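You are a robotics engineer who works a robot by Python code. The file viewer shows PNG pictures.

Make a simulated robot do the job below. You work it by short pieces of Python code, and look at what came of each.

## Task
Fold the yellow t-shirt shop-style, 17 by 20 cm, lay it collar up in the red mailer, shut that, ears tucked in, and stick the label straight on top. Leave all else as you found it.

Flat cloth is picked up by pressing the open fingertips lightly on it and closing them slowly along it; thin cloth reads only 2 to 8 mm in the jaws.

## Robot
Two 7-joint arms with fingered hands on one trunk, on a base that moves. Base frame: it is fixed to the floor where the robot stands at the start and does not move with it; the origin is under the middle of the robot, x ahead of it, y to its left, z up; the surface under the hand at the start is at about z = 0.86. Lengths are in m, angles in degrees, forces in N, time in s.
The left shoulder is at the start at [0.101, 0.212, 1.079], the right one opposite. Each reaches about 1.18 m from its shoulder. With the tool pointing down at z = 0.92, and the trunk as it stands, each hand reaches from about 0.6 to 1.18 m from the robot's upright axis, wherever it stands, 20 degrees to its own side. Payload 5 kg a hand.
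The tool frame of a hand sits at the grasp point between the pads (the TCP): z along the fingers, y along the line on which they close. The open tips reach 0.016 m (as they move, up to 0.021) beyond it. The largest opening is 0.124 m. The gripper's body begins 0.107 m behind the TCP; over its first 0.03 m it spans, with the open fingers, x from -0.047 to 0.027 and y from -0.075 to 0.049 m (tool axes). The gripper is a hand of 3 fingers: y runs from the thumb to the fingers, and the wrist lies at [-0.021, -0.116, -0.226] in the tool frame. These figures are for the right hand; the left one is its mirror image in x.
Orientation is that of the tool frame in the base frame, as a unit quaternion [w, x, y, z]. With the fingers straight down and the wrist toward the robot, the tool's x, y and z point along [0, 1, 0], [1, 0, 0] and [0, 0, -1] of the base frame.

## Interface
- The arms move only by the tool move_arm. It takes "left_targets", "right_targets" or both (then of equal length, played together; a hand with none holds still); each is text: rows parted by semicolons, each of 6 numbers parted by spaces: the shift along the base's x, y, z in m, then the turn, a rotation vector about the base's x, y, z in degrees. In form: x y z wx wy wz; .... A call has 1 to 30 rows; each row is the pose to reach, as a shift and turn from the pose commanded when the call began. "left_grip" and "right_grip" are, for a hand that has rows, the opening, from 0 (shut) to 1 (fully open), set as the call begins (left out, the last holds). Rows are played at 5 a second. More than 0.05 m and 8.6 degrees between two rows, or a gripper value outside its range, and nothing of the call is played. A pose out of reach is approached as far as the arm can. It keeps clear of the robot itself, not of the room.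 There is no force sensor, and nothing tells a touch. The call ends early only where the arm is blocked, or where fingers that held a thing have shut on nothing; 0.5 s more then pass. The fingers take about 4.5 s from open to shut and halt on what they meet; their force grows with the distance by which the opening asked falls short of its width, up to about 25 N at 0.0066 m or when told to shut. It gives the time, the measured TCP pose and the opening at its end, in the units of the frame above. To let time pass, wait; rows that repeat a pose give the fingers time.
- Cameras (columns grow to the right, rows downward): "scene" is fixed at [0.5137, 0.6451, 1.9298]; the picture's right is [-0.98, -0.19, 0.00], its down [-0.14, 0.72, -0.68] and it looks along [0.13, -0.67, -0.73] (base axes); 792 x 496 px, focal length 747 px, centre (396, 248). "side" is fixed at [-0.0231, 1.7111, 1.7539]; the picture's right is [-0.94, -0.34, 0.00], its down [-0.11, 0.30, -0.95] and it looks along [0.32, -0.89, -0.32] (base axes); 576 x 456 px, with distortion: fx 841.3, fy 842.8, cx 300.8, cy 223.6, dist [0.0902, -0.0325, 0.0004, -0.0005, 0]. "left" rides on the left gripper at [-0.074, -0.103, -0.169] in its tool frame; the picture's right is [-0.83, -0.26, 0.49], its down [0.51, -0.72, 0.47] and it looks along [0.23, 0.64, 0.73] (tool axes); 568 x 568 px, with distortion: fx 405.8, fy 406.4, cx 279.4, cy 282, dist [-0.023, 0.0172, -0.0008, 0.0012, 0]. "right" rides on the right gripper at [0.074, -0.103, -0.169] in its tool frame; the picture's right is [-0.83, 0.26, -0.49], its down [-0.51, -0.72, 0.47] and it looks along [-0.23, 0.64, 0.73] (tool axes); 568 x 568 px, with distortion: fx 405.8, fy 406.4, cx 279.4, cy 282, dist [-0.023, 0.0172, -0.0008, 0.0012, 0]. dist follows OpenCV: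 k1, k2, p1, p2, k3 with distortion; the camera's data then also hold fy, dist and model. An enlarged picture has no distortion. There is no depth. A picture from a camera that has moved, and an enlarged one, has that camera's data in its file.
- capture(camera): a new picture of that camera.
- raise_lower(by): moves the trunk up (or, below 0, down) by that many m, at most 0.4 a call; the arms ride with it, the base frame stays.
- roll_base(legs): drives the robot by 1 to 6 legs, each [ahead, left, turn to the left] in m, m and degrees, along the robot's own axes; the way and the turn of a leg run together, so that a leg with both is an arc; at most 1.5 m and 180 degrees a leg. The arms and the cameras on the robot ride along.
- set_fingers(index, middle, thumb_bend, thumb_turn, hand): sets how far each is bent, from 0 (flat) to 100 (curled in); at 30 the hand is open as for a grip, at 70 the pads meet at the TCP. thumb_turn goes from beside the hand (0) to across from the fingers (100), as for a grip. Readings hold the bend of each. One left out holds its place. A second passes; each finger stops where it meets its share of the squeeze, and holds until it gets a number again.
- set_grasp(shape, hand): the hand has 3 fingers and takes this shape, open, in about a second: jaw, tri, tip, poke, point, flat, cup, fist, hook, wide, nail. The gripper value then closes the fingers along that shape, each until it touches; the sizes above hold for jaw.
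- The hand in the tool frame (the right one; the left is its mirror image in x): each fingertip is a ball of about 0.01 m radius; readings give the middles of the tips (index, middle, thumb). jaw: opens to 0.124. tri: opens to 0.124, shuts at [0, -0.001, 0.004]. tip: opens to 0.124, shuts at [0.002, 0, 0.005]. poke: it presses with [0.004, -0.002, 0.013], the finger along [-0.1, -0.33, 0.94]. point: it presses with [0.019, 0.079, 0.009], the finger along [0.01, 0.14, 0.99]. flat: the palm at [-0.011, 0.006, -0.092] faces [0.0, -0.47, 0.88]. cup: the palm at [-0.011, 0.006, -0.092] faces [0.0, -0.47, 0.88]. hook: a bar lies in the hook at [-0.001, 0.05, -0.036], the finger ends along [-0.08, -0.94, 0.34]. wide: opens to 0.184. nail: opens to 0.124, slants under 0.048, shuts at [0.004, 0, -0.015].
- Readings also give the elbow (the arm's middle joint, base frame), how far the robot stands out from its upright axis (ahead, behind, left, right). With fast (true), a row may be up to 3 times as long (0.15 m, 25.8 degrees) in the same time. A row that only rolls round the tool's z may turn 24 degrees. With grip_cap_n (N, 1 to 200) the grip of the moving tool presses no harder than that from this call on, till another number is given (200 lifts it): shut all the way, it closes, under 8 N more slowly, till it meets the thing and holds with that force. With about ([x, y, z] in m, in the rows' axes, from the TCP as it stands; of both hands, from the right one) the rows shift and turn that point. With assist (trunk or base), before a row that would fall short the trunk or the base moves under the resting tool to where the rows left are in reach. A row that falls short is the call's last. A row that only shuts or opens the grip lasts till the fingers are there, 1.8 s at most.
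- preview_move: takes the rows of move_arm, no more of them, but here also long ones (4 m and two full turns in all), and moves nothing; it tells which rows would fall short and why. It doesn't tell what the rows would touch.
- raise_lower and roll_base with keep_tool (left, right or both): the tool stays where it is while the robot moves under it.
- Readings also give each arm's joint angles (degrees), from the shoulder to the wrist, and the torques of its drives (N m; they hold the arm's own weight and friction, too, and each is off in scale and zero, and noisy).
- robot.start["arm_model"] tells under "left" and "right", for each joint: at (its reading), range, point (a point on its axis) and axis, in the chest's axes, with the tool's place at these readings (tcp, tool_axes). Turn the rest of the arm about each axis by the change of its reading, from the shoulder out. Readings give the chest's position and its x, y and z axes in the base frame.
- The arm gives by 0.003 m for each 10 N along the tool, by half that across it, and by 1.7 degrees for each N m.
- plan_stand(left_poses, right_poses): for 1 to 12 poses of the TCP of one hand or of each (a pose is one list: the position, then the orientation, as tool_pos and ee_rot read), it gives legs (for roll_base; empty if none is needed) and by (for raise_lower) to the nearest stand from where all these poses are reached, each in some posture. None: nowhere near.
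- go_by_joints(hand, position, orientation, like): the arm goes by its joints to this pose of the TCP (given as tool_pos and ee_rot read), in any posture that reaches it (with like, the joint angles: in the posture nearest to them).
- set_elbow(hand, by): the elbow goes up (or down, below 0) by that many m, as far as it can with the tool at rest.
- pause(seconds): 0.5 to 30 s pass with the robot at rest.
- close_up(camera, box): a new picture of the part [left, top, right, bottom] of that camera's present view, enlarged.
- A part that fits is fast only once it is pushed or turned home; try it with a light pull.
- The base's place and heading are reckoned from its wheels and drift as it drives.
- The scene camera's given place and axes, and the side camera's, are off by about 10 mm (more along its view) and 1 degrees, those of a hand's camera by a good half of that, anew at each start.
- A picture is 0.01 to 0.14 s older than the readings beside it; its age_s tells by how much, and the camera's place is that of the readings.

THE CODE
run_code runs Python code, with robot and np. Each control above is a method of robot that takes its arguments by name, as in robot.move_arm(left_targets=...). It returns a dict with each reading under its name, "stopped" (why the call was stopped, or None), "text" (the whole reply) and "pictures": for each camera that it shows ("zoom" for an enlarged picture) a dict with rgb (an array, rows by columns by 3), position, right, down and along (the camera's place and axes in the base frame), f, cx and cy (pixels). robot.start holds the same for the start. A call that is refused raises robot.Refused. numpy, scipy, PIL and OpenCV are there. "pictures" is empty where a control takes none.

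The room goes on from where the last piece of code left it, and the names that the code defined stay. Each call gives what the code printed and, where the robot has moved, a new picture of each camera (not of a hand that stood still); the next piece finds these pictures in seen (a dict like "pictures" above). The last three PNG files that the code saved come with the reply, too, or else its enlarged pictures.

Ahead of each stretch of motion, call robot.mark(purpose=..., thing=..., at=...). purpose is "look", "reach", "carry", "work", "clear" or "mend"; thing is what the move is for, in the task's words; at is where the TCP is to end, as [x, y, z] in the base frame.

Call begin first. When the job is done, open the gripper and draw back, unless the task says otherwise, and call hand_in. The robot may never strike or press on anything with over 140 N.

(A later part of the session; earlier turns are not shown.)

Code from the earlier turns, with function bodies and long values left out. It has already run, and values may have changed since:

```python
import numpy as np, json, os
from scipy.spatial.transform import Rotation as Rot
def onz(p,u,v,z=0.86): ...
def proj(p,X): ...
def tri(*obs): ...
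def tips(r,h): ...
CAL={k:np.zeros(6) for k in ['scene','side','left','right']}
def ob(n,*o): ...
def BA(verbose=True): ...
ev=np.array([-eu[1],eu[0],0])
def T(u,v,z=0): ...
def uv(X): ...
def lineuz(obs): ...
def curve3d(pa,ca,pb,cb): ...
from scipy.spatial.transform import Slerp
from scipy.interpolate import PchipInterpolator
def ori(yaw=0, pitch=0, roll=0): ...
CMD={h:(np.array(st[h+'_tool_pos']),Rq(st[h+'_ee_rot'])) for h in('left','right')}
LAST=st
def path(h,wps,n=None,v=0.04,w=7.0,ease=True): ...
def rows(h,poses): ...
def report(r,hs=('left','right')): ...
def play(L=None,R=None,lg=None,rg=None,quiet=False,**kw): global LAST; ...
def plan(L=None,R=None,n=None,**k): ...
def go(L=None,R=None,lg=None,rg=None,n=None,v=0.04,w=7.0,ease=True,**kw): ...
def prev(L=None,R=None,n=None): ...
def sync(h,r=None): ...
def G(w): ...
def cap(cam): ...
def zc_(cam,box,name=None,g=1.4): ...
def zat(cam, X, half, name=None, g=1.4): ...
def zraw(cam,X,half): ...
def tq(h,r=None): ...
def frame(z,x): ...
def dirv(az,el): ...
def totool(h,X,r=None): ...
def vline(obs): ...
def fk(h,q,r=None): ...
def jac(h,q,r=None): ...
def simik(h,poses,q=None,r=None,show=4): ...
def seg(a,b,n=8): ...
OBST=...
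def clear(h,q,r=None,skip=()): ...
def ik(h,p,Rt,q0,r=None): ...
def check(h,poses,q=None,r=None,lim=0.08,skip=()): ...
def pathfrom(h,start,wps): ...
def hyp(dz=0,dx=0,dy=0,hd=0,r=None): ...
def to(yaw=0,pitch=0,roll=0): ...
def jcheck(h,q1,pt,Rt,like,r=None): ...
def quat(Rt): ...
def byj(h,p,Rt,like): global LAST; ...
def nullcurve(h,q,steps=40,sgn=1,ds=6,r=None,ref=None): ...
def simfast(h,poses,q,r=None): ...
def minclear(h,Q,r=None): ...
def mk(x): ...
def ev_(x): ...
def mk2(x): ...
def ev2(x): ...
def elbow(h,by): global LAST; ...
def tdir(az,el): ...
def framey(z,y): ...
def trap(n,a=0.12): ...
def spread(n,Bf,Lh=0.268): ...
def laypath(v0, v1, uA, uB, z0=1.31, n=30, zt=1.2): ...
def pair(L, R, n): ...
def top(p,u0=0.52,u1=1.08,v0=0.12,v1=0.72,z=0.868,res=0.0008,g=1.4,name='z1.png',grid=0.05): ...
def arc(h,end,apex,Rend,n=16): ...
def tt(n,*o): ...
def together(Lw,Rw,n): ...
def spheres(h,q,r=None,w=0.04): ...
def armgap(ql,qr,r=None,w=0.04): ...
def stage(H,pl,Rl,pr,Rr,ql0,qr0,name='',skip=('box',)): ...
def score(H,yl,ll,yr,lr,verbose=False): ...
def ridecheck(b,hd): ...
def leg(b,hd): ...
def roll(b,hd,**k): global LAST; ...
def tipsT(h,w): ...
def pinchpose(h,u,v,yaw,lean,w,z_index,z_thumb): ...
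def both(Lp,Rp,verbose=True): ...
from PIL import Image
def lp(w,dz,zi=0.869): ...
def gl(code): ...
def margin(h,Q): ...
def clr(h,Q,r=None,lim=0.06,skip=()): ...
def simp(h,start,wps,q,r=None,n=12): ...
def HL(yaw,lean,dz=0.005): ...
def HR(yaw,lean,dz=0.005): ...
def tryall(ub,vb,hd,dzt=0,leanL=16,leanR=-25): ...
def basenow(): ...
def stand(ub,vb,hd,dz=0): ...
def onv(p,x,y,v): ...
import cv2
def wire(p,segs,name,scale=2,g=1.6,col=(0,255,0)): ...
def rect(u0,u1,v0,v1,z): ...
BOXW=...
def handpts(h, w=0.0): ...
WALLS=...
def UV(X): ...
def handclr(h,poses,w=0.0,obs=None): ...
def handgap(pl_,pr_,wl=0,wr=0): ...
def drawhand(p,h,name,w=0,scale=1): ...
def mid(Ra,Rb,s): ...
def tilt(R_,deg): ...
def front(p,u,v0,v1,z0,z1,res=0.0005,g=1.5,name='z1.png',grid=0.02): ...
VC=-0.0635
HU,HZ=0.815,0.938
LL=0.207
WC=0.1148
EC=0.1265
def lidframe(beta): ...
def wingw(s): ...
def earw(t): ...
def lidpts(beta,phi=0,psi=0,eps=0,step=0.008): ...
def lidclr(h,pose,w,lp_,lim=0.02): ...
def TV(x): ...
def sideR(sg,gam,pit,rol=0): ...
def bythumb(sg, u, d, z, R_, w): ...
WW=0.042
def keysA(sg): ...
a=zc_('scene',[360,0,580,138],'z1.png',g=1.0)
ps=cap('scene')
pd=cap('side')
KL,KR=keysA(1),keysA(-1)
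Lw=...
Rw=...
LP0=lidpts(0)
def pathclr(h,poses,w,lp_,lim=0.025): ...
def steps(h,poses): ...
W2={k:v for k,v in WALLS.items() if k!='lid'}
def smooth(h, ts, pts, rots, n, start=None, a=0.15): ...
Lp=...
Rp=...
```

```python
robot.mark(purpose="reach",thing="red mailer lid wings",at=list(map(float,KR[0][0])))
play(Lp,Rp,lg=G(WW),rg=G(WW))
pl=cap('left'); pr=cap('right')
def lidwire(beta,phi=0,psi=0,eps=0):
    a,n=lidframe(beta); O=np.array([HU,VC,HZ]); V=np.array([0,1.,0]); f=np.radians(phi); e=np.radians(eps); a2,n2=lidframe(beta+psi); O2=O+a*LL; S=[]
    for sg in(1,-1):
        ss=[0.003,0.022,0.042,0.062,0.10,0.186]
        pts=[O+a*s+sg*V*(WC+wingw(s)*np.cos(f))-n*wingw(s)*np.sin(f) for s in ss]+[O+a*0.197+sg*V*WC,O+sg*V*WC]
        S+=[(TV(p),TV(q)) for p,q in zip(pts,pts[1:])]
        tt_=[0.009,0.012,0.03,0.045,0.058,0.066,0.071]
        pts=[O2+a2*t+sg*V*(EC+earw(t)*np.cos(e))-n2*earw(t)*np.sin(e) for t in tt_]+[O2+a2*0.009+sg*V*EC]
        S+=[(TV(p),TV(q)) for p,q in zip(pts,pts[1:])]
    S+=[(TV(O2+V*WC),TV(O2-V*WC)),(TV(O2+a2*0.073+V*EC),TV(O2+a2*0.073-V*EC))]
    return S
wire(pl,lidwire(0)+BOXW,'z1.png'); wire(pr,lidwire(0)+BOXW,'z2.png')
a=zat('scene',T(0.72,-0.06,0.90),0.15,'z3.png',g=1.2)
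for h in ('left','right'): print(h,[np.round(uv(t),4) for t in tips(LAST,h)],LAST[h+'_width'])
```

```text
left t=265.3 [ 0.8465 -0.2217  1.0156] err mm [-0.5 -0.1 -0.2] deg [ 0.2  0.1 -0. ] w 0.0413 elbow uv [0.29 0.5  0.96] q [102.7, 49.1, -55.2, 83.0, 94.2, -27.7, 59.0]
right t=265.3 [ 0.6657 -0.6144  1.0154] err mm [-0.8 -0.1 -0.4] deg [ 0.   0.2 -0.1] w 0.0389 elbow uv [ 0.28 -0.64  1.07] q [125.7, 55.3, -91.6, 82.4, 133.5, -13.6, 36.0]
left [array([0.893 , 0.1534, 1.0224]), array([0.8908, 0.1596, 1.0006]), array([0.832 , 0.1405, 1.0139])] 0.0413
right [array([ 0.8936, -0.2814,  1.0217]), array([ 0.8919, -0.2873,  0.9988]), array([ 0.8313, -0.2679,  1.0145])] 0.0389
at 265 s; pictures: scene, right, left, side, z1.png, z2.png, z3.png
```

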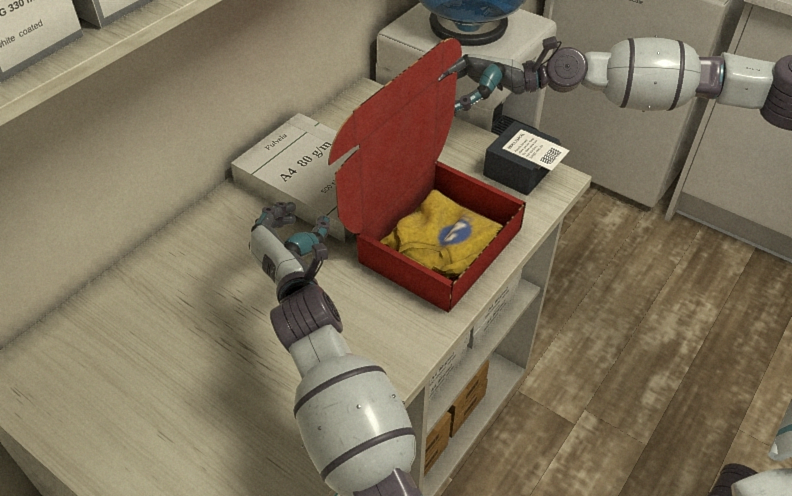

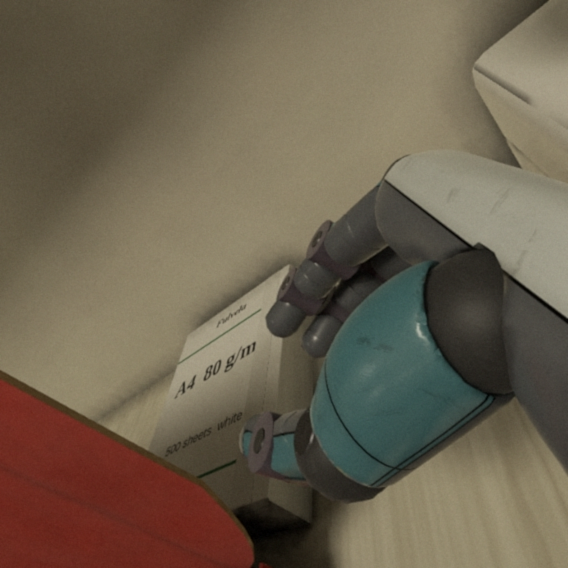

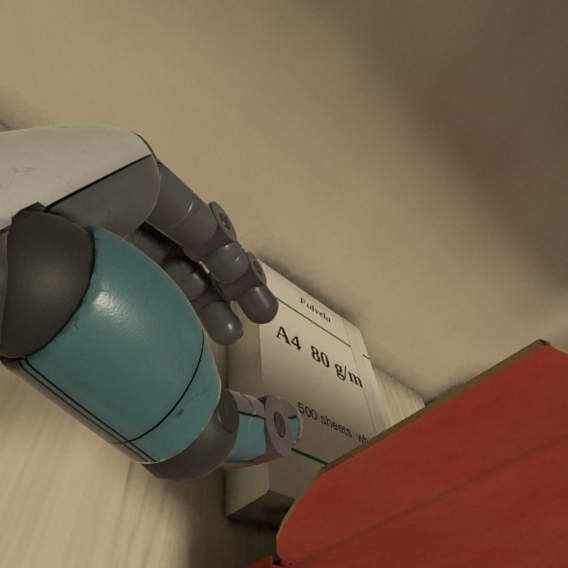

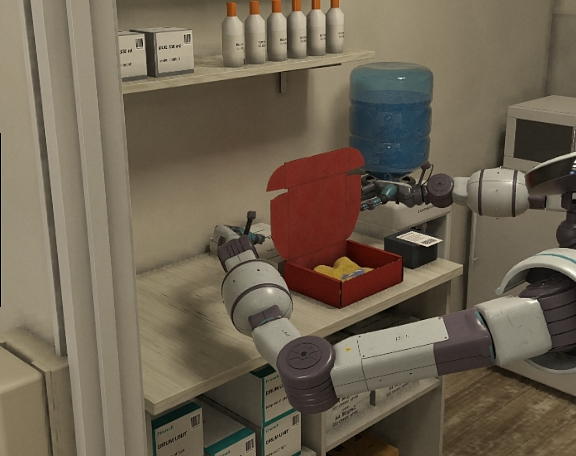

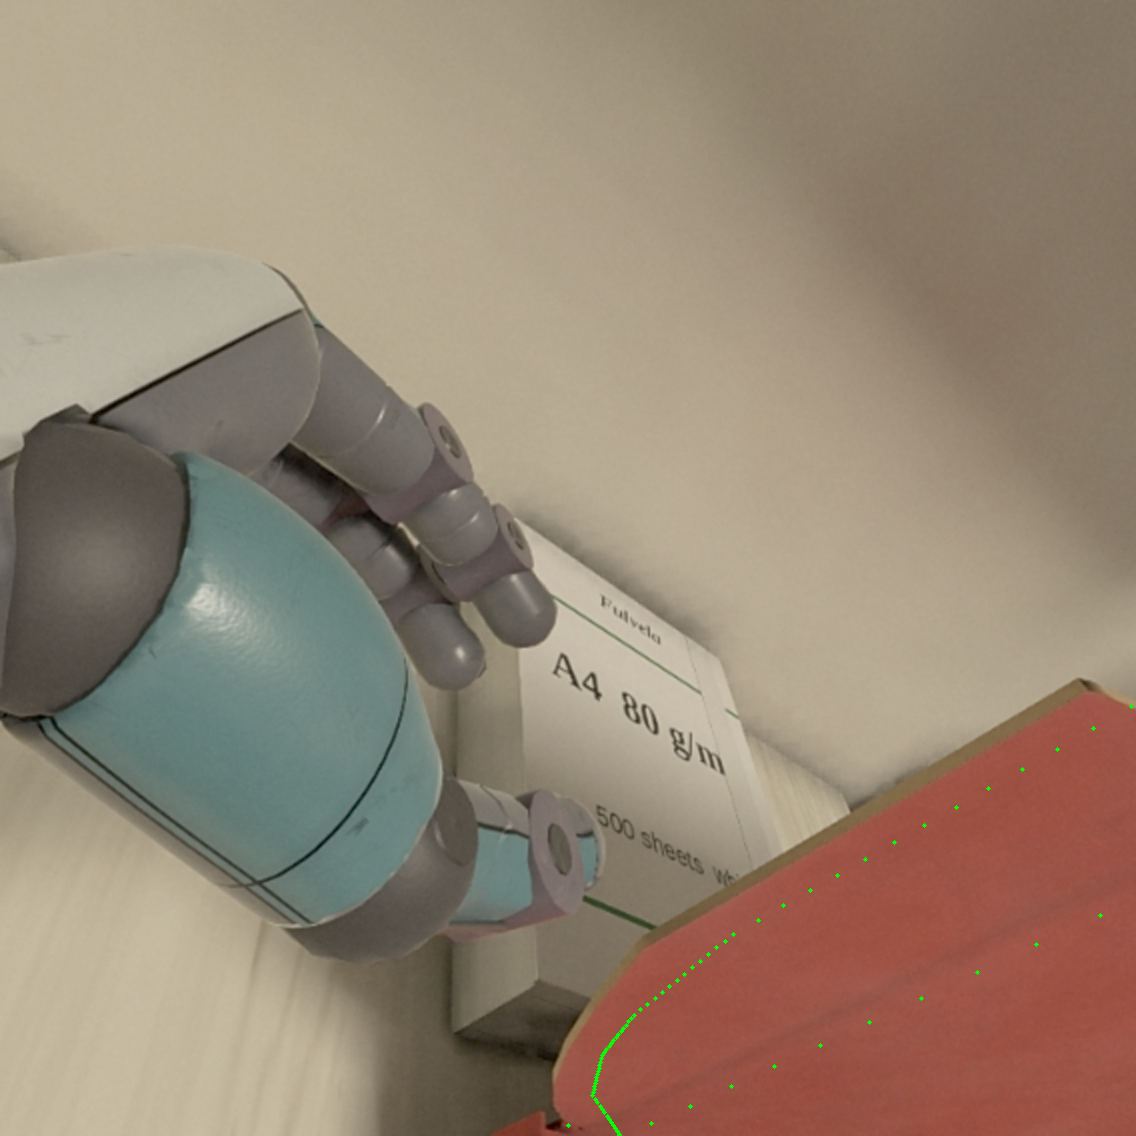

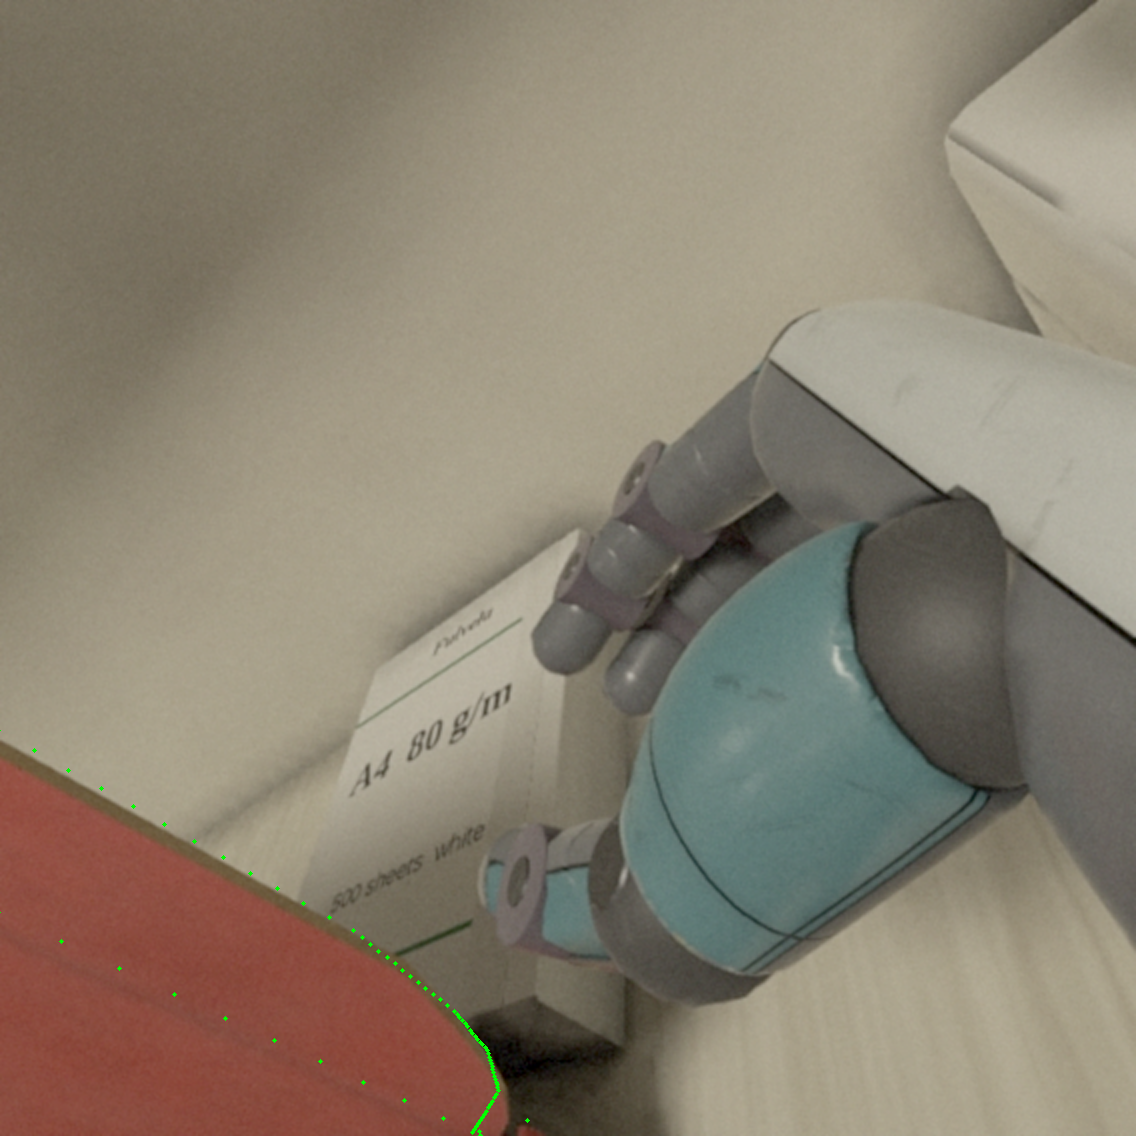

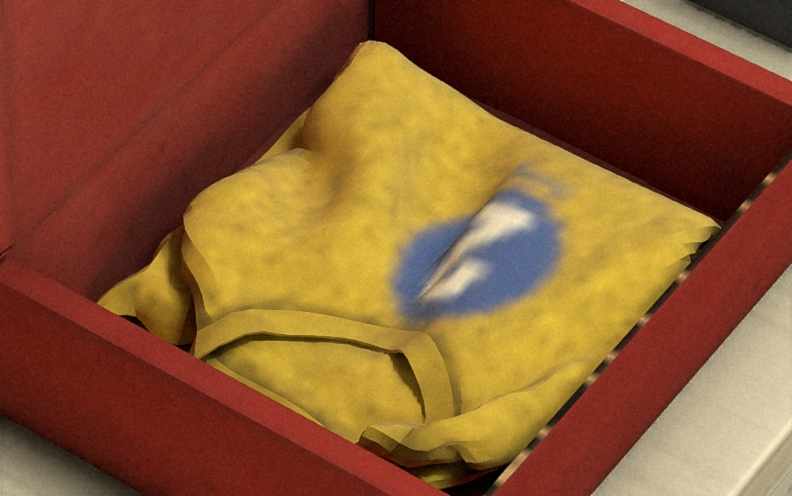

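```python
def marks(p,Xs,name,rad=0.01,g=1.0,segs=()):
    im=(255*(p['rgb']/255.)**(1/g)).astype(np.uint8).copy()
    for X in Xs:
        d=np.dot(X-p['position'],p['along']); px,py=np.ravel(proj(p,X))[:2]; cv2.circle(im,(int(round(px)),int(round(py))),int(p['f']*rad/d),(0,255,0),1)
    for A,B in segs:
        for s in np.linspace(0,1,12):
            px,py=np.ravel(proj(p,A+(B-A)*s))[:2]
            if abs(px)<3000 and abs(py)<3000: cv2.circle(im,(int(round(px)),int(round(py))),1,(0,255,255),-1)
    Image.fromarray(im).save(name)
tL=tips(LAST,'left');tR=tips(LAST,'right')
a=zat('scene',T(0.85,0.125,1.015),0.075,g=1.4); marks(a,tL,'z1.png',segs=lidwire(0),g=1.3)
b_=zat('side',T(0.85,0.125,1.015),0.085,g=1.4); marks(b_,tL,'z2.png',segs=lidwire(0),g=1.3)
marks(pl,tL,'z3.png',g=1.4)
```

```text
at 265 s; pictures: z1.png, z2.png, z3.png
```

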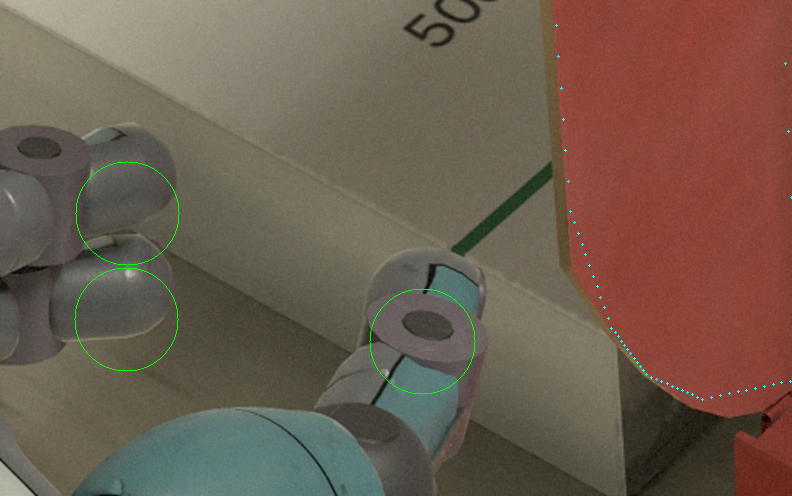

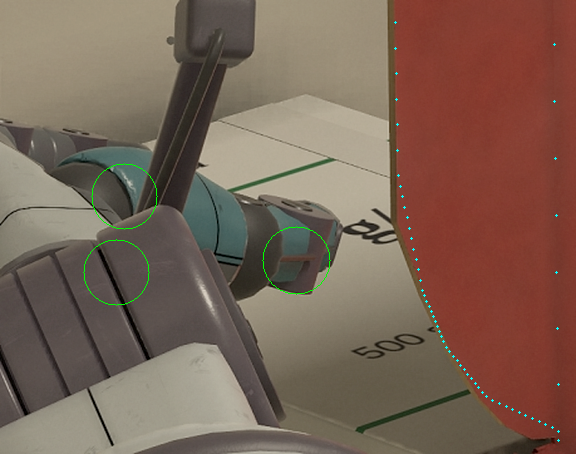

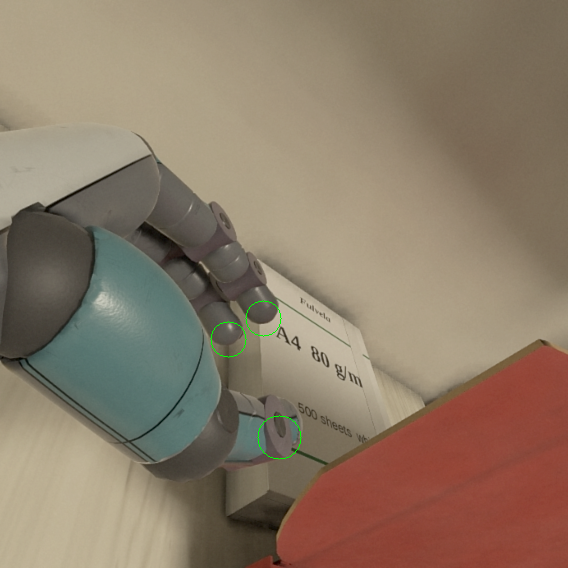

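```python
tt('L thumb',(a,426,302),(b_,310,236)); print('told',np.round(uv(tL[2]),4))
tt('wing corner',(a,566,268),(b_,393,225))
a=zat('scene',T(0.84,-0.265,1.015),0.075,g=1.4); marks(a,tR,'z1.png',segs=lidwire(0),g=1.3)
b_=zat('side',T(0.84,-0.265,1.015),0.085,g=1.4); marks(b_,tR,'z2.png',segs=lidwire(0),g=1.3)
marks(pr,tR,'z3.png',g=1.4)
print(CAL)
```

```text
L thumb [0.8336 0.135  1.0195] [0.0012, 0.0012]
told [0.832  0.1405 1.0139]
wing corner [0.817  0.1155 1.0222] [0.0001, 0.0001]
{'scene': array([-0.003 , -0.0074, -0.0076,  0.0053,  0.0007,  0.0036]), 'side': array([ 0.0078, -0.0065,  0.005 , -0.0029,  0.0008, -0.0122]), 'left': array([ 0.004 ,  0.0071,  0.006 ,  0.0039, -0.0005,  0.0107]), 'right': array([ 0.0062, -0.0032, -0.01  ,  0.0029, -0.0012,  0.0061])}
at 265 s; pictures: z1.png, z2.png, z3.png
```

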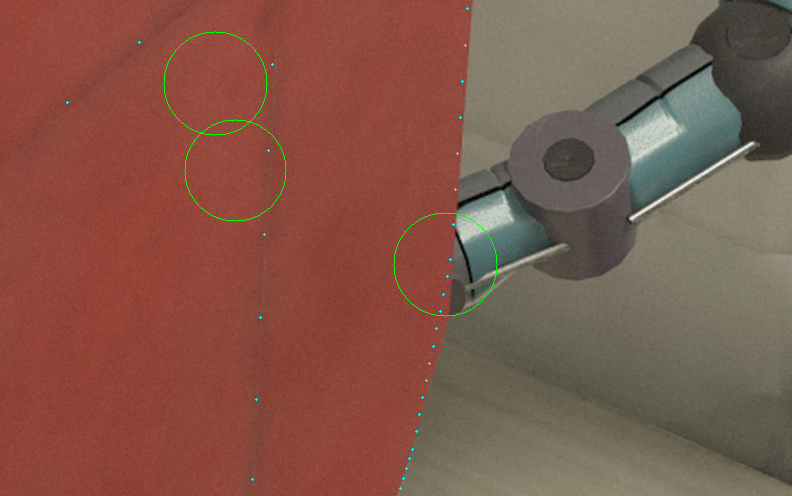

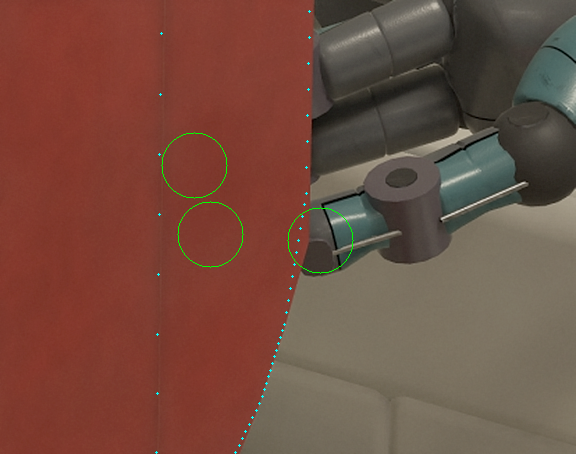

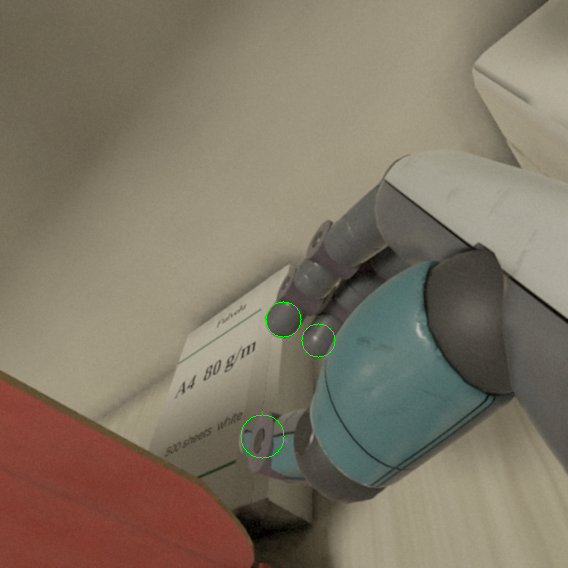

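```python
for nm,o in (('IP cap',((a,569,159),(b_,401,178))),('MCP cap',((a,752,35),(b_,527,120)))):
    X=tri(*o); X=X[0] if isinstance(X,tuple) else X
    print(nm,np.round(uv(X),4),'tool',np.round(CMD['right'][1].inv().apply(X-CMD['right'][0]),4))
print(LAST['right_fingertips'],LAST['right_bend'])
OFF={'left':T(-0.0016,0.0055,-0.0056),'right':np.zeros(3)}
```

```text
IP cap [ 0.8186 -0.2891  1.0315] tool [ 0.0099 -0.0397 -0.0238]
MCP cap [ 0.803  -0.3275  1.0442] tool [ 0.0115 -0.0447 -0.0669]
[[0.008, 0.0313, 0.0051], [-0.0157, 0.0313, 0.0051], [0.0, -0.0323, 0.004]] [56.0, 56.0, 58.0, 100.0]
at 265 s; pictures: none, as the robot has not moved
```

```python
def TH(h,u,d,z,gam,pit,rol=0,w=None):
    sg=1 if h=='left' else -1; R_=sideR(sg,gam,pit,rol); w=WW if w is None else w
    return (T(u,VC+sg*d,z)-R_.apply([0,-0.011-w/2,0.004])+OFF[h],R_)
def duo(keys,n,**kw):
    return together([TH('left',*k) for k in keys],[TH('right',*k) for k in keys],n)
Lp,Rp=duo([(0.835,0.188,1.018,24,15),(0.833,0.175,1.018,30,15),(0.815,0.172,1.018,30,15),(0.797,0.162,1.018,30,15)],14)
print(steps('left',Lp),steps('right',Rp),pathclr('left',Lp,WW,lidpts(5,0)),pathclr('right',Rp,WW,lidpts(20,20)))
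both(Lp,Rp)
robot.mark(purpose="work",thing="red mailer lid wings",at=list(map(float,Rp[-1][0])))
```

```text
(np.float64(0.007), np.float64(2.9)) (np.float64(0.007), np.float64(2.9)) {'thumbtip/wing': -0.009, 'thumb/wing': 0.001} {'thumb/wing': -0.007, 'thumbtip/wing': -0.002}
left q [ 96.  51. -51. 101.  39. -34. 115.] err 0.000 margin 42 (J4) {'lid': (-0.01, 'thumb'), 'lid2': (0.006, 'tip')}
right q [ 164.   45. -147.  101.  153.   23.   46.] err 0.000 margin 0 (J3) {'lid': (-0.014, 'thumb'), 'cooler': (0.031, 'hand'), 'lid2': (-0.006, 'tip')}
gap (0.309, 'tip', 'tip') clear -0.014 every row is in reach
at 265 s; pictures: scene, side
```

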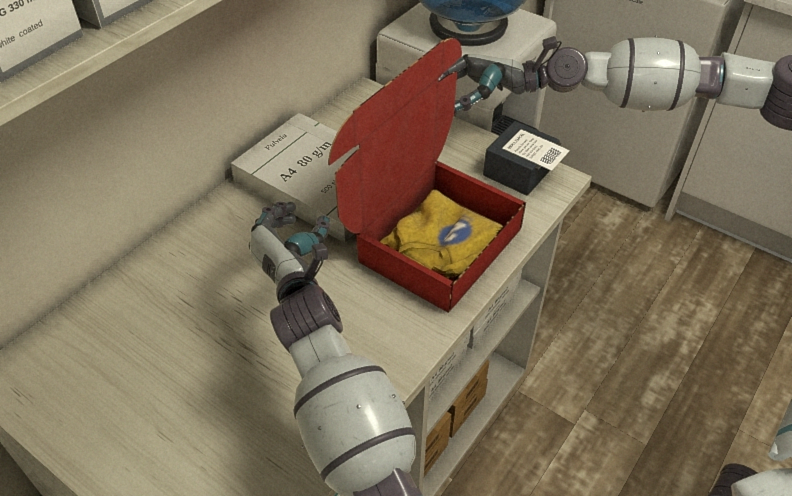

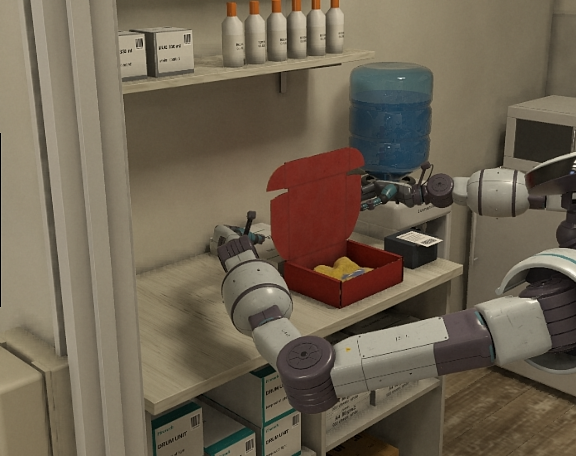

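```python
qL=np.array(LAST['left_joint angles']);qR=np.array(LAST['right_joint angles'])
for gam,pit,rol in ((15,15,0),(20,25,0),(25,30,0),(30,35,0),(25,35,0),(30,40,0)):
    keys=[(0.835,0.188,1.018,(gam+15)/2,(pit+15)/2+3,rol),(0.833,0.175,1.018,gam,pit,rol),(0.797,0.162,1.018,gam,pit,rol),(0.775,0.12,1.018,gam-15,pit,rol),(0.74,0.12,1.05,-12,pit,rol),(0.665,0.120,1.005,-12,pit,-20)]
    st=[(0,0),(0,0),(10,30),(15,92),(20,92),(55,92)]
    for h,q in(('left',qL),('right',qR)):
        K=[TH(h,*k) for k in keys]; Q,e=simp(h,CMD[h],K,q,None,6)
        c={}
        for k,s in zip(K,st):
            for kk,v in lidclr(h,(k[0]-OFF[h],k[1]),WW,lidpts(*s),0.025).items():
                if 'body' in kk or 'cam' in kk or 'ear' in kk: c[kk]=min(c.get(kk,9),v)
        print(gam,pit,h,np.round(Q[17]),np.round(Q[-1]),margin(h,Q),'max step',np.round(np.abs(np.diff(Q,axis=0)).max()),c,clr(h,Q,skip=('lid','lid2','box'),lim=0.04))
```

```text
15 15 left [103.  52. -58.  92.  82. -25.  74.] [102.  54. -56.  97. 111. -46.  60.] (46, 'J5') max step 6.0 {'thumb/ear': 0.021} {}
15 15 right [ 136.   56. -106.   91.  130.   -5.   46.] [126.  60. -89.  97. 134. -35.  46.] (21, 'J5') max step 7.0 {'thumb/ear': 0.021} {'cooler': (0.032, 'hand')}
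20 25 left [107.  52. -61.  95.  66. -35.  88.] [109.  54. -62.  98. 104. -50.  64.] (46, 'J4') max step 5.0 {'thumb/ear': 0.011} {}
20 25 right [ 164.   45. -144.   94.  127.    6.   64.] [ 138.   58. -101.   98.  128.  -35.   51.] (3, 'J3') max step 9.0 {'thumb/ear': 0.011} {'cooler': (0.034, 'hand')}
25 30 left [110.  52. -63.  97.  57. -42.  97.] [112.  54. -65.  99. 100. -52.  65.] (45, 'J4') max step 8.0 {'thumb/ear': 0.008} {}
25 30 right [ 170.   38. -147.   98.  159.    9.   39.] [ 160.   52. -131.   98.  148.  -27.   37.] (0, 'J3') max step 7.0 {'thumb/ear': 0.008} {'cooler': (0.036, 'hand')}
30 35 left [112.  51. -64.  99.  51. -51. 102.] [115.  54. -66.  99.  97. -55.  67.] (45, 'J4') max step 9.0 {'thumb/ear': 0.005} {}
30 35 right [ 170.   31. -147.  101.  164.   13.   37.] [ 168.   47. -141.   99.  155.  -25.   32.] (0, 'J3') max step 9.0 {'thumb/ear': 0.005} {'cooler': (0.037, 'hand')}
25 35 left [113.  51. -65.  97.  58. -47.  94.] [114.  54. -66.  99.  97. -55.  67.] (45, 'J4') max step 7.0 {'thumb/ear': 0.005} {}
25 35 right [ 170.   34. -147.   97.  160.    7.   41.] [ 167.   48. -139.   99.  151.  -26.   34.] (0, 'J3') max step 7.0 {'thumb/ear': 0.005} {'cooler': (0.037, 'hand')}
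30 40 left [115.  50. -66.  98.  53. -55.  99.] [117.  53. -67. 100.  93. -58.  68.] (44, 'J4') max step 8.0 {'thumb/ear': 0.001, 'body/ear': 0.018} {}
30 40 right [ 170.   27. -147.  102.  164.    9.   41.] [ 170.   43. -146.  100.  153.  -24.   33.] (0, 'J3') max step 10.0 {'thumb/ear': 0.001, 'body/ear': 0.018} {'cooler': (0.038, 'hand')}
at 265 s; pictures: none, as the robot has not moved
```

```python
OBST['label']=([0.612,-0.39,0.92],[0.735,-0.305,0.937]);OBST['disp']=([0.64,-0.41,0.86],[0.79,-0.285,0.936])
OL=np.array([v[0] for v in OBST.values()]);OH=np.array([v[1] for v in OBST.values()])
qR2=simfast('right',[CMD['right']]*3,np.array([104,49.5,-57,83,96,-27,57.]))[-1]
print(np.round(qR2),np.round(uv(fk('right',qR2)[2][3]),3),clr('right',qR2,lim=0.08))
for gam,pit,rol in ((25,20,0),(30,22,0)):
    keys=[(0.835,0.188,1.018,(gam+15)/2,(pit+15)/2+2,rol),(0.833,0.175,1.018,gam,pit,rol),(0.797,0.162,1.018,gam,pit,rol),(0.775,0.12,1.018,gam-15,pit,rol),(0.74,0.12,1.05,-12,pit,rol),(0.665,0.120,1.005,-12,pit,-20)]
    for h,q in(('left',qL),('right',qR2)):
        K=[TH(h,*k) for k in keys]; Q,e=simp(h,CMD[h],K,q,None,6)
        print(gam,pit,h,np.round(Q[17]),np.round(Q[-1]),margin(h,Q),'max step',np.round(np.abs(np.diff(Q,axis=0)).max()),clr(h,Q,skip=('lid','lid2','box'),lim=0.06))
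a=zat('scene',T(0.70,-0.35,0.92),0.11,'z1.png',g=1.5); b_=zat('side',T(0.70,-0.35,0.92),0.13,'z2.png',g=1.5)
```

```text
[103.  51. -55.  82.  99. -28.  55.] [ 0.286 -0.617  0.965] {'lid': (0.007, 'tip'), 'disp': (0.068, 'fore'), 'cooler': (0.03, 'hand'), 'lid2': (0.031, 'tip'), 'bot2': (0.073, 'hand'), 'bot3': (0.069, 'hand'), 'label': (0.077, 'fore')}
25 20 left [102.  52. -57.  98.  53. -34. 102.] [107.  55. -62.  98. 109. -47.  61.] (46, 'J4') max step 10.0 {}
25 20 right [105.  55. -60.  98.  55. -32. 102.] [108.  57. -63.  97. 111. -47.  60.] (45, 'J5') max step 10.0 {'cooler': (0.034, 'hand'), 'disp': (0.05, 'finger'), 'label': (0.056, 'hand')}
30 22 left [102.  52. -56. 101.  44. -40. 110.] [109.  55. -64.  98. 108. -47.  62.] (43, 'J4') max step 12.0 {}
30 22 right [104.  54. -59. 101.  46. -38. 110.] [110.  57. -65.  98. 111. -47.  60.] (43, 'J4') max step 12.0 {'cooler': (0.034, 'hand'), 'disp': (0.051, 'finger')}
at 265 s; pictures: z1.png, z2.png
```

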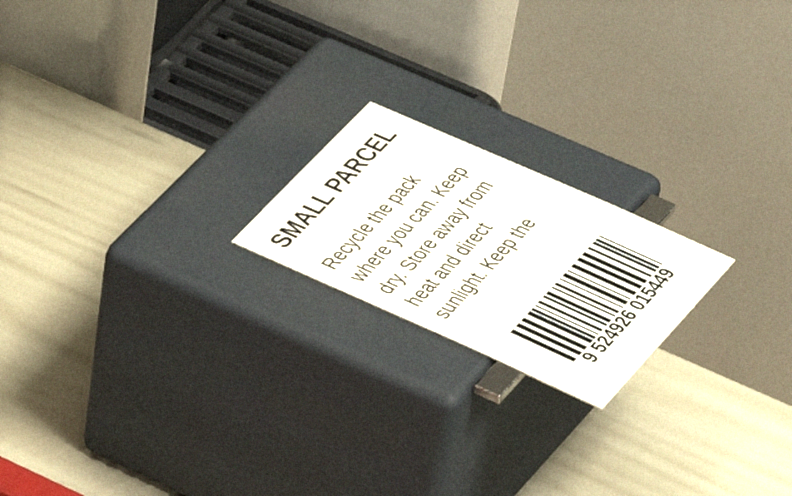

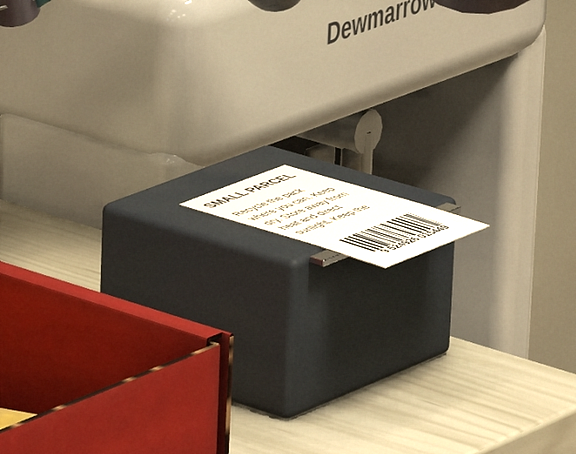

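```python
tt('label far-left',(a,231,242),(b_,179,196)); tt('label far-right',(a,371,101),(b_,287,165)); tt('label near-right',(a,735,260),(b_,490,226)); tt('label near-left',(a,604,409),(b_,386,268))
tt('disp front-left top',(a,455,403),(b_,293,264)); tt('disp back-left top',(a,108,255),(b_,104,205)); tt('peel bar end',(a,490,394),(b_,320,260))
robot.mark(purpose="work",thing="red mailer lid wings",at=list(map(float,TH('right',0.775,0.12,1.018,10,20)[0])))
elbow('right',-0.105)
print(LAST['right_joint angles'],np.round(uv(np.array(LAST['right_elbow'])),3))
Lp,Rp=duo([(0.835,0.188,1.018,22,18),(0.833,0.175,1.018,27,20),(0.815,0.172,1.018,27,20),(0.797,0.162,1.018,27,20)],15)
both(Lp,Rp)
```

```text
label far-left [ 0.7278 -0.3028  0.9418] [0.0009, 0.0009]
label far-right [ 0.7318 -0.3873  0.9351] [0.0004, 0.0004]
label near-right [ 0.6165 -0.3858  0.934 ] [0.0001, 0.0001]
label near-left [ 0.6158 -0.3086  0.9344] [0.0001, 0.0001]
disp front-left top [ 0.6498 -0.2877  0.9334] [0.0006, 0.0006]
disp back-left top [ 0.7558 -0.2847  0.9354] [0.0006, 0.0006]
peel bar end [ 0.6434 -0.2969  0.934 ] [0.0004, 0.0004]
right t=267.0 [ 0.6652 -0.6143  1.0161] err mm [-1.3 -0.   0.3] deg [-0.1  0.   0.2] w 0.0389 elbow uv [ 0.28 -0.62  0.97] q [103.7, 51.5, -57.2, 82.2, 100.8, -26.9, 53.8]
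[]
[103.7, 51.5, -57.2, 82.2, 100.8, -26.9, 53.8] [ 0.285 -0.619  0.971]
left q [102.  52. -57.  99.  48. -35. 106.] err 0.000 margin 44 (J4) {'lid': (-0.01, 'thumb'), 'lid2': (0.006, 'tip')}
right q [106.  55. -62.  99.  50. -32. 108.] err 0.000 margin 45 (J4) {'lid': (-0.014, 'thumb'), 'cooler': (0.032, 'hand'), 'lid2': (-0.006, 'tip')}
gap (0.311, 'tip', 'tip') clear -0.014 every row is in reach
at 267 s; pictures: scene, side
```

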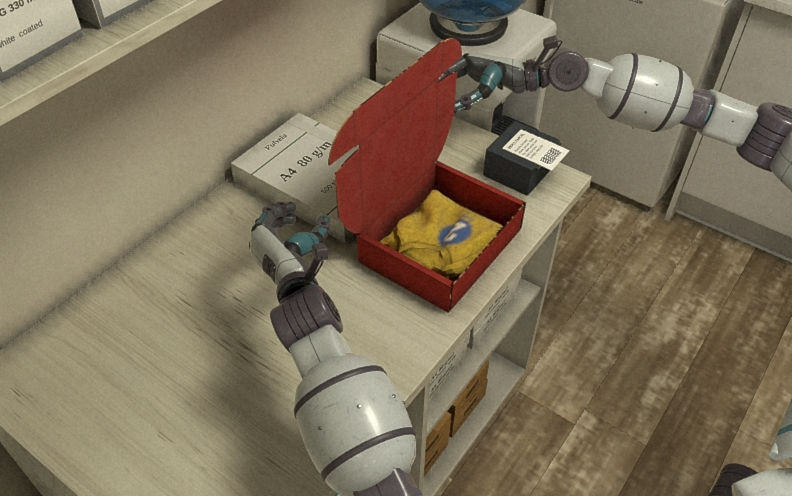

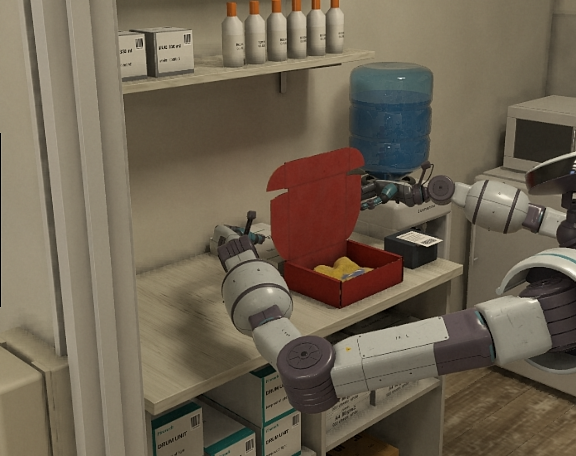

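```python
play(Lp,Rp)
def look(state,c=None,half=0.2,names=('z1.png','z2.png')):
    global a,b_
    c=T(0.74,VC,1.03) if c is None else c
    a=zat('scene',c,half,g=1.3); marks(a,list(tips(LAST,'left')-OFF['left'])+list(tips(LAST,'right')-OFF['right']),names[0],segs=lidwire(*state)+BOXW[:4]+BOXW[8:],g=1.3)
    b_=zat('side',c,half,g=1.3); marks(b_,[],names[1],segs=lidwire(*state)+BOXW[:4]+BOXW[8:],g=1.3)
look((10,25))
```

```text
left t=270.5 [ 0.7977 -0.2328  1.0134] err mm [-0.2  0.  -0.4] deg [ 0.   0.  -0.4] w 0.0426 elbow uv [0.27 0.52 0.96] q [102.0, 52.2, -57.0, 99.2, 49.1, -34.6, 105.7]
right t=270.5 [ 0.6463 -0.5658  1.0195] err mm [-0.4 -0.4  0.1] deg [0.3 0.1 0.4] w 0.0442 elbow uv [ 0.27 -0.64  0.99] q [105.2, 55.0, -60.9, 98.8, 51.6, -32.4, 106.2]
at 271 s; pictures: scene, right, left, side, z1.png, z2.png
```

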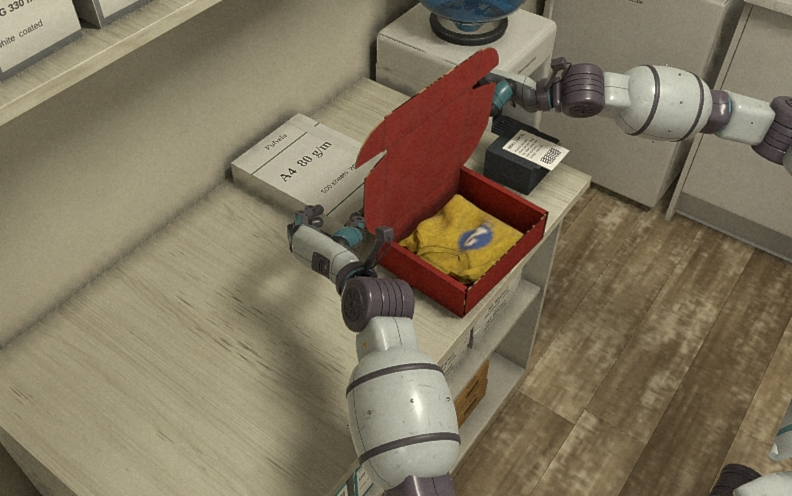

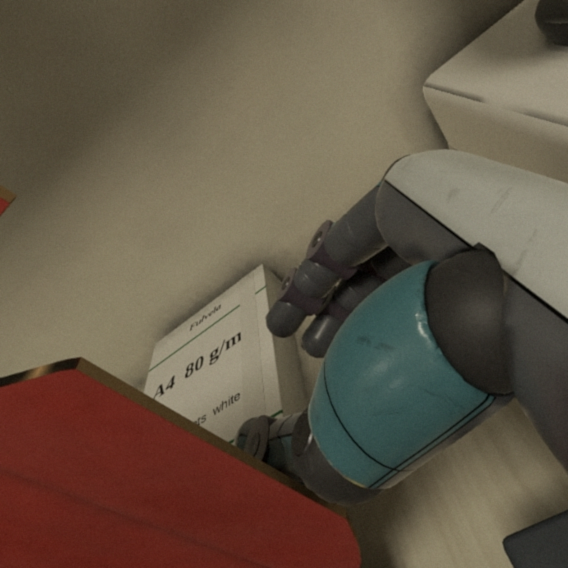

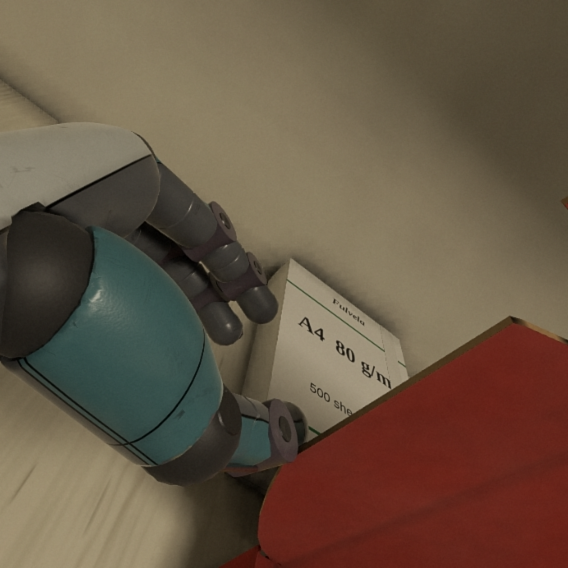

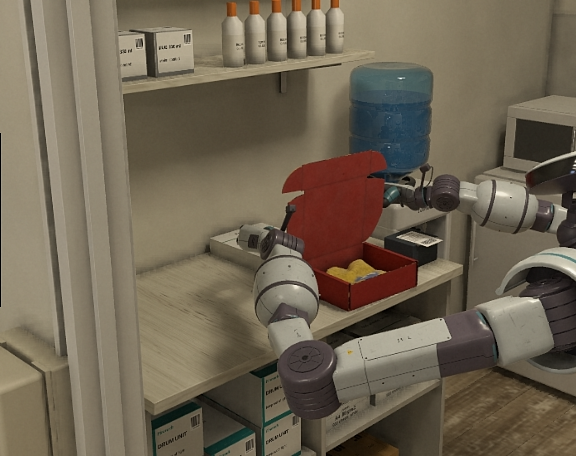

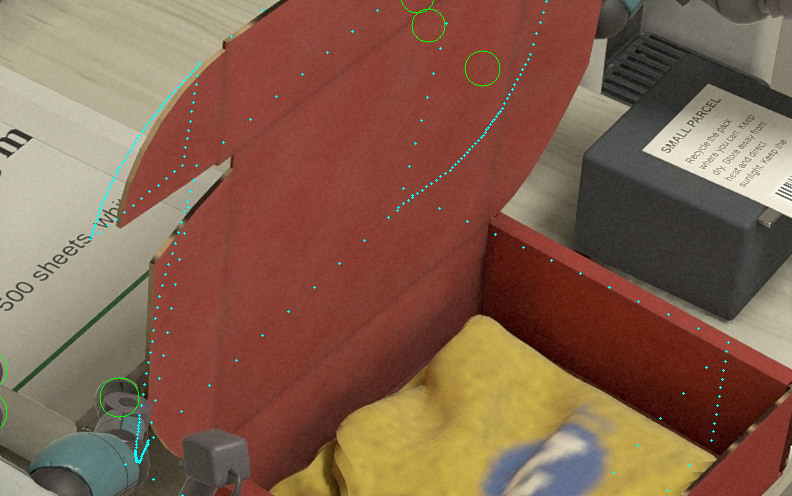

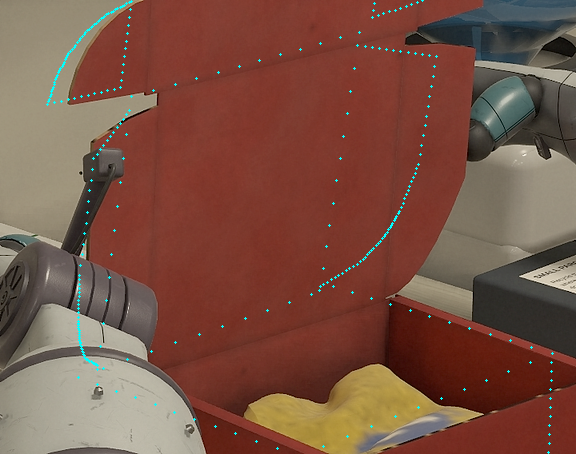

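```python
a=zc_('scene',[340,130,580,330],'z1.png',g=1.4); b_=zc_('side',[270,140,440,320],'z2.png',g=1.4)
a3=zc_('scene',[340,30,540,200],'z3.png',g=1.4)
```

```text
at 271 s; pictures: z1.png, z2.png, z3.png
```

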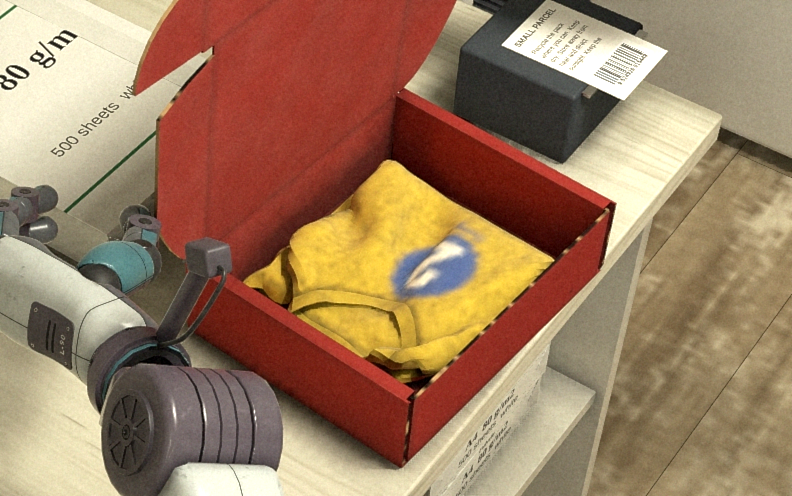

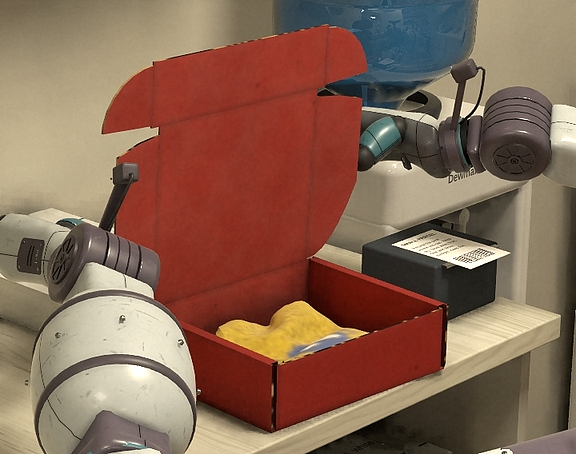

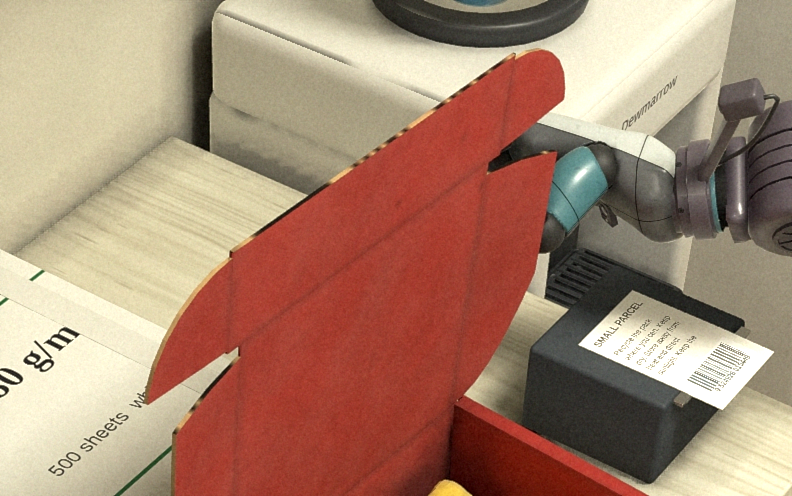

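```python
tt('FR top',(a,616,205),(b_,447,304)); tt('FL top',(a,409,399),(b_,272,365)); tt('BR top',(a,404,88),(b_,314,256))
tt('FL bottom',(a,402,467),(b_,271,432)); tt('FR bottom',(a,604,268),(b_,444,368))
tt('flap top L',(a3,231,254),(b_,154,62)); tt('flap top R',(a3,514,54),(b_,329,26))
tt('notch L',(a3,239,355),(b_,158,133)); tt('notch R',(a3,488,173),(b_,317,94))
tt('ear tip L',(a3,148,403),(b_,104,134)); tt('wing top R',(a3,556,152),(b_,362,98)); tt('wing top L',(a3,175,432),(b_,118,157))
for h in ('left','right'): print(h,[np.round(uv(t-OFF[h]),4) for t in tips(LAST,h)],LAST[h+'_width'],LAST[h+'_bend'])
```

```text
FR top [ 0.5617 -0.1932  0.9378] [0.0001, 0.0001]
FL top [0.5865 0.0613 0.935 ] [0.0005, 0.0005]
BR top [ 0.766  -0.2108  0.9387] [0.0004, 0.0004]
FL bottom [0.5845 0.0642 0.8627] [0.0003, 0.0003]
FR bottom [ 0.5641 -0.1981  0.8617] [0.0016, 0.0016]
flap top L [0.7678 0.0472 1.2156] [0.0005, 0.0005]
flap top R [ 0.7525 -0.2129  1.2117] [0.0001, 0.0001]
notch L [0.7723 0.0365 1.1365] [0.0002, 0.0002]
notch R [ 0.7525 -0.1943  1.1373] [0.0001, 0.0001]
ear tip L [0.778  0.11   1.1496] [0.0004, 0.0004]
wing top R [ 0.7404 -0.2583  1.1222] [0.0002, 0.0002]
wing top L [0.7701 0.0979 1.124 ] [0.0003, 0.0003]
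left [array([0.8543, 0.1232, 1.0253]), array([0.8501, 0.1304, 1.004 ]), array([0.7939, 0.0964, 1.0202])] 0.0426 [57.0, 57.0, 56.0, 99.0]
right [array([ 0.855 , -0.2513,  1.0251]), array([ 0.8513, -0.2584,  1.0029]), array([ 0.7934, -0.2241,  1.0199])] 0.0442 [56.0, 56.0, 56.0, 100.0]
at 271 s; pictures: none, as the robot has not moved
```

```python
def THv(h,u,v,z,gam,pit,rol=0,w=None):
    sg=1 if h=='left' else -1
    return TH(h,u,sg*(v-VC),z,gam,pit,rol,w)
Lw=[THv('left',0.798,0.098,1.020,46,22),THv('left',0.801,0.100,1.019,63,24),THv('left',0.795,0.088,1.019,63,24)]
Rw=[THv('right',0.783,-0.2455,1.020,42,22),THv('right',0.772,-0.265,1.019,57,24),THv('right',0.772,-0.248,1.019,57,24)]
Lp,Rp=together(Lw,Rw,14)
print(steps('left',Lp),steps('right',Rp))
both(Lp,Rp)
qL=np.array(LAST['left_joint angles']);qR=np.array(LAST['right_joint angles'])
for h,q,wp in(('left',qL,Lw),('right',qR,Rw)):
    K=wp+[TH(h,0.775,0.135,1.019,60,24),TH(h,0.78,0.10,1.019,50,24)]
    Q,e=simp(h,CMD[h],K,q,None,6); print(h,np.round(Q[-7]),np.round(Q[-1]),margin(h,Q),clr(h,Q,skip=('lid','lid2'),lim=0.05))
    globals()['Q'+h]=Q
    print([lidclr(h,(k[0]-OFF[h],k[1]),WW,lidpts(*s),0.03) for k,s in zip(K[-2:],[(3,75),(3,130)])])
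print(min(armgap(x,y) for x,y in zip(Qleft,Qright)))
```

```text
(np.float64(0.004), np.float64(4.7)) (np.float64(0.01), np.float64(3.7))
left q [100.  41. -54. 110.  11. -82. 138.] err 0.000 margin 33 (J6) {'lid': (0.001, 'tip'), 'lid2': (0.006, 'tip')}
right q [101.  52. -56. 114.  19. -71. 137.] err 0.000 margin 30 (J4) {'lid': (0.003, 'tip'), 'lid2': (0.003, 'tip')}
gap (0.291, 'fore', 'fore') clear 0.001 every row is in reach
left [ 99.  42. -54. 113.  12. -81. 137.] [100.  42. -54. 111.  17. -71. 132.] (31, 'J4') {}
[{'thumbtip/wing': -0.012, 'thumb/wing': -0.012}, {'idx/lid': 0.022, 'mid/lid': 0.026, 'thumbtip/lid': 0.021, 'idx/wing': 0.022, 'mid/wing': 0.026, 'thumbtip/wing': -0.001, 'thumb/wing': 0.012}]
right [102.  46. -57. 114.  14. -80. 140.] [103.  45. -58. 111.  19. -70. 135.] (30, 'J4') {}
[{'thumbtip/wing': -0.012, 'thumb/wing': -0.012}, {'idx/lid': 0.022, 'mid/lid': 0.026, 'thumbtip/lid': 0.021, 'idx/wing': 0.022, 'mid/wing': 0.026, 'thumbtip/wing': -0.001, 'thumb/wing': 0.012}]
(0.189, 'tip', 'tip')
at 271 s; pictures: scene, side
```

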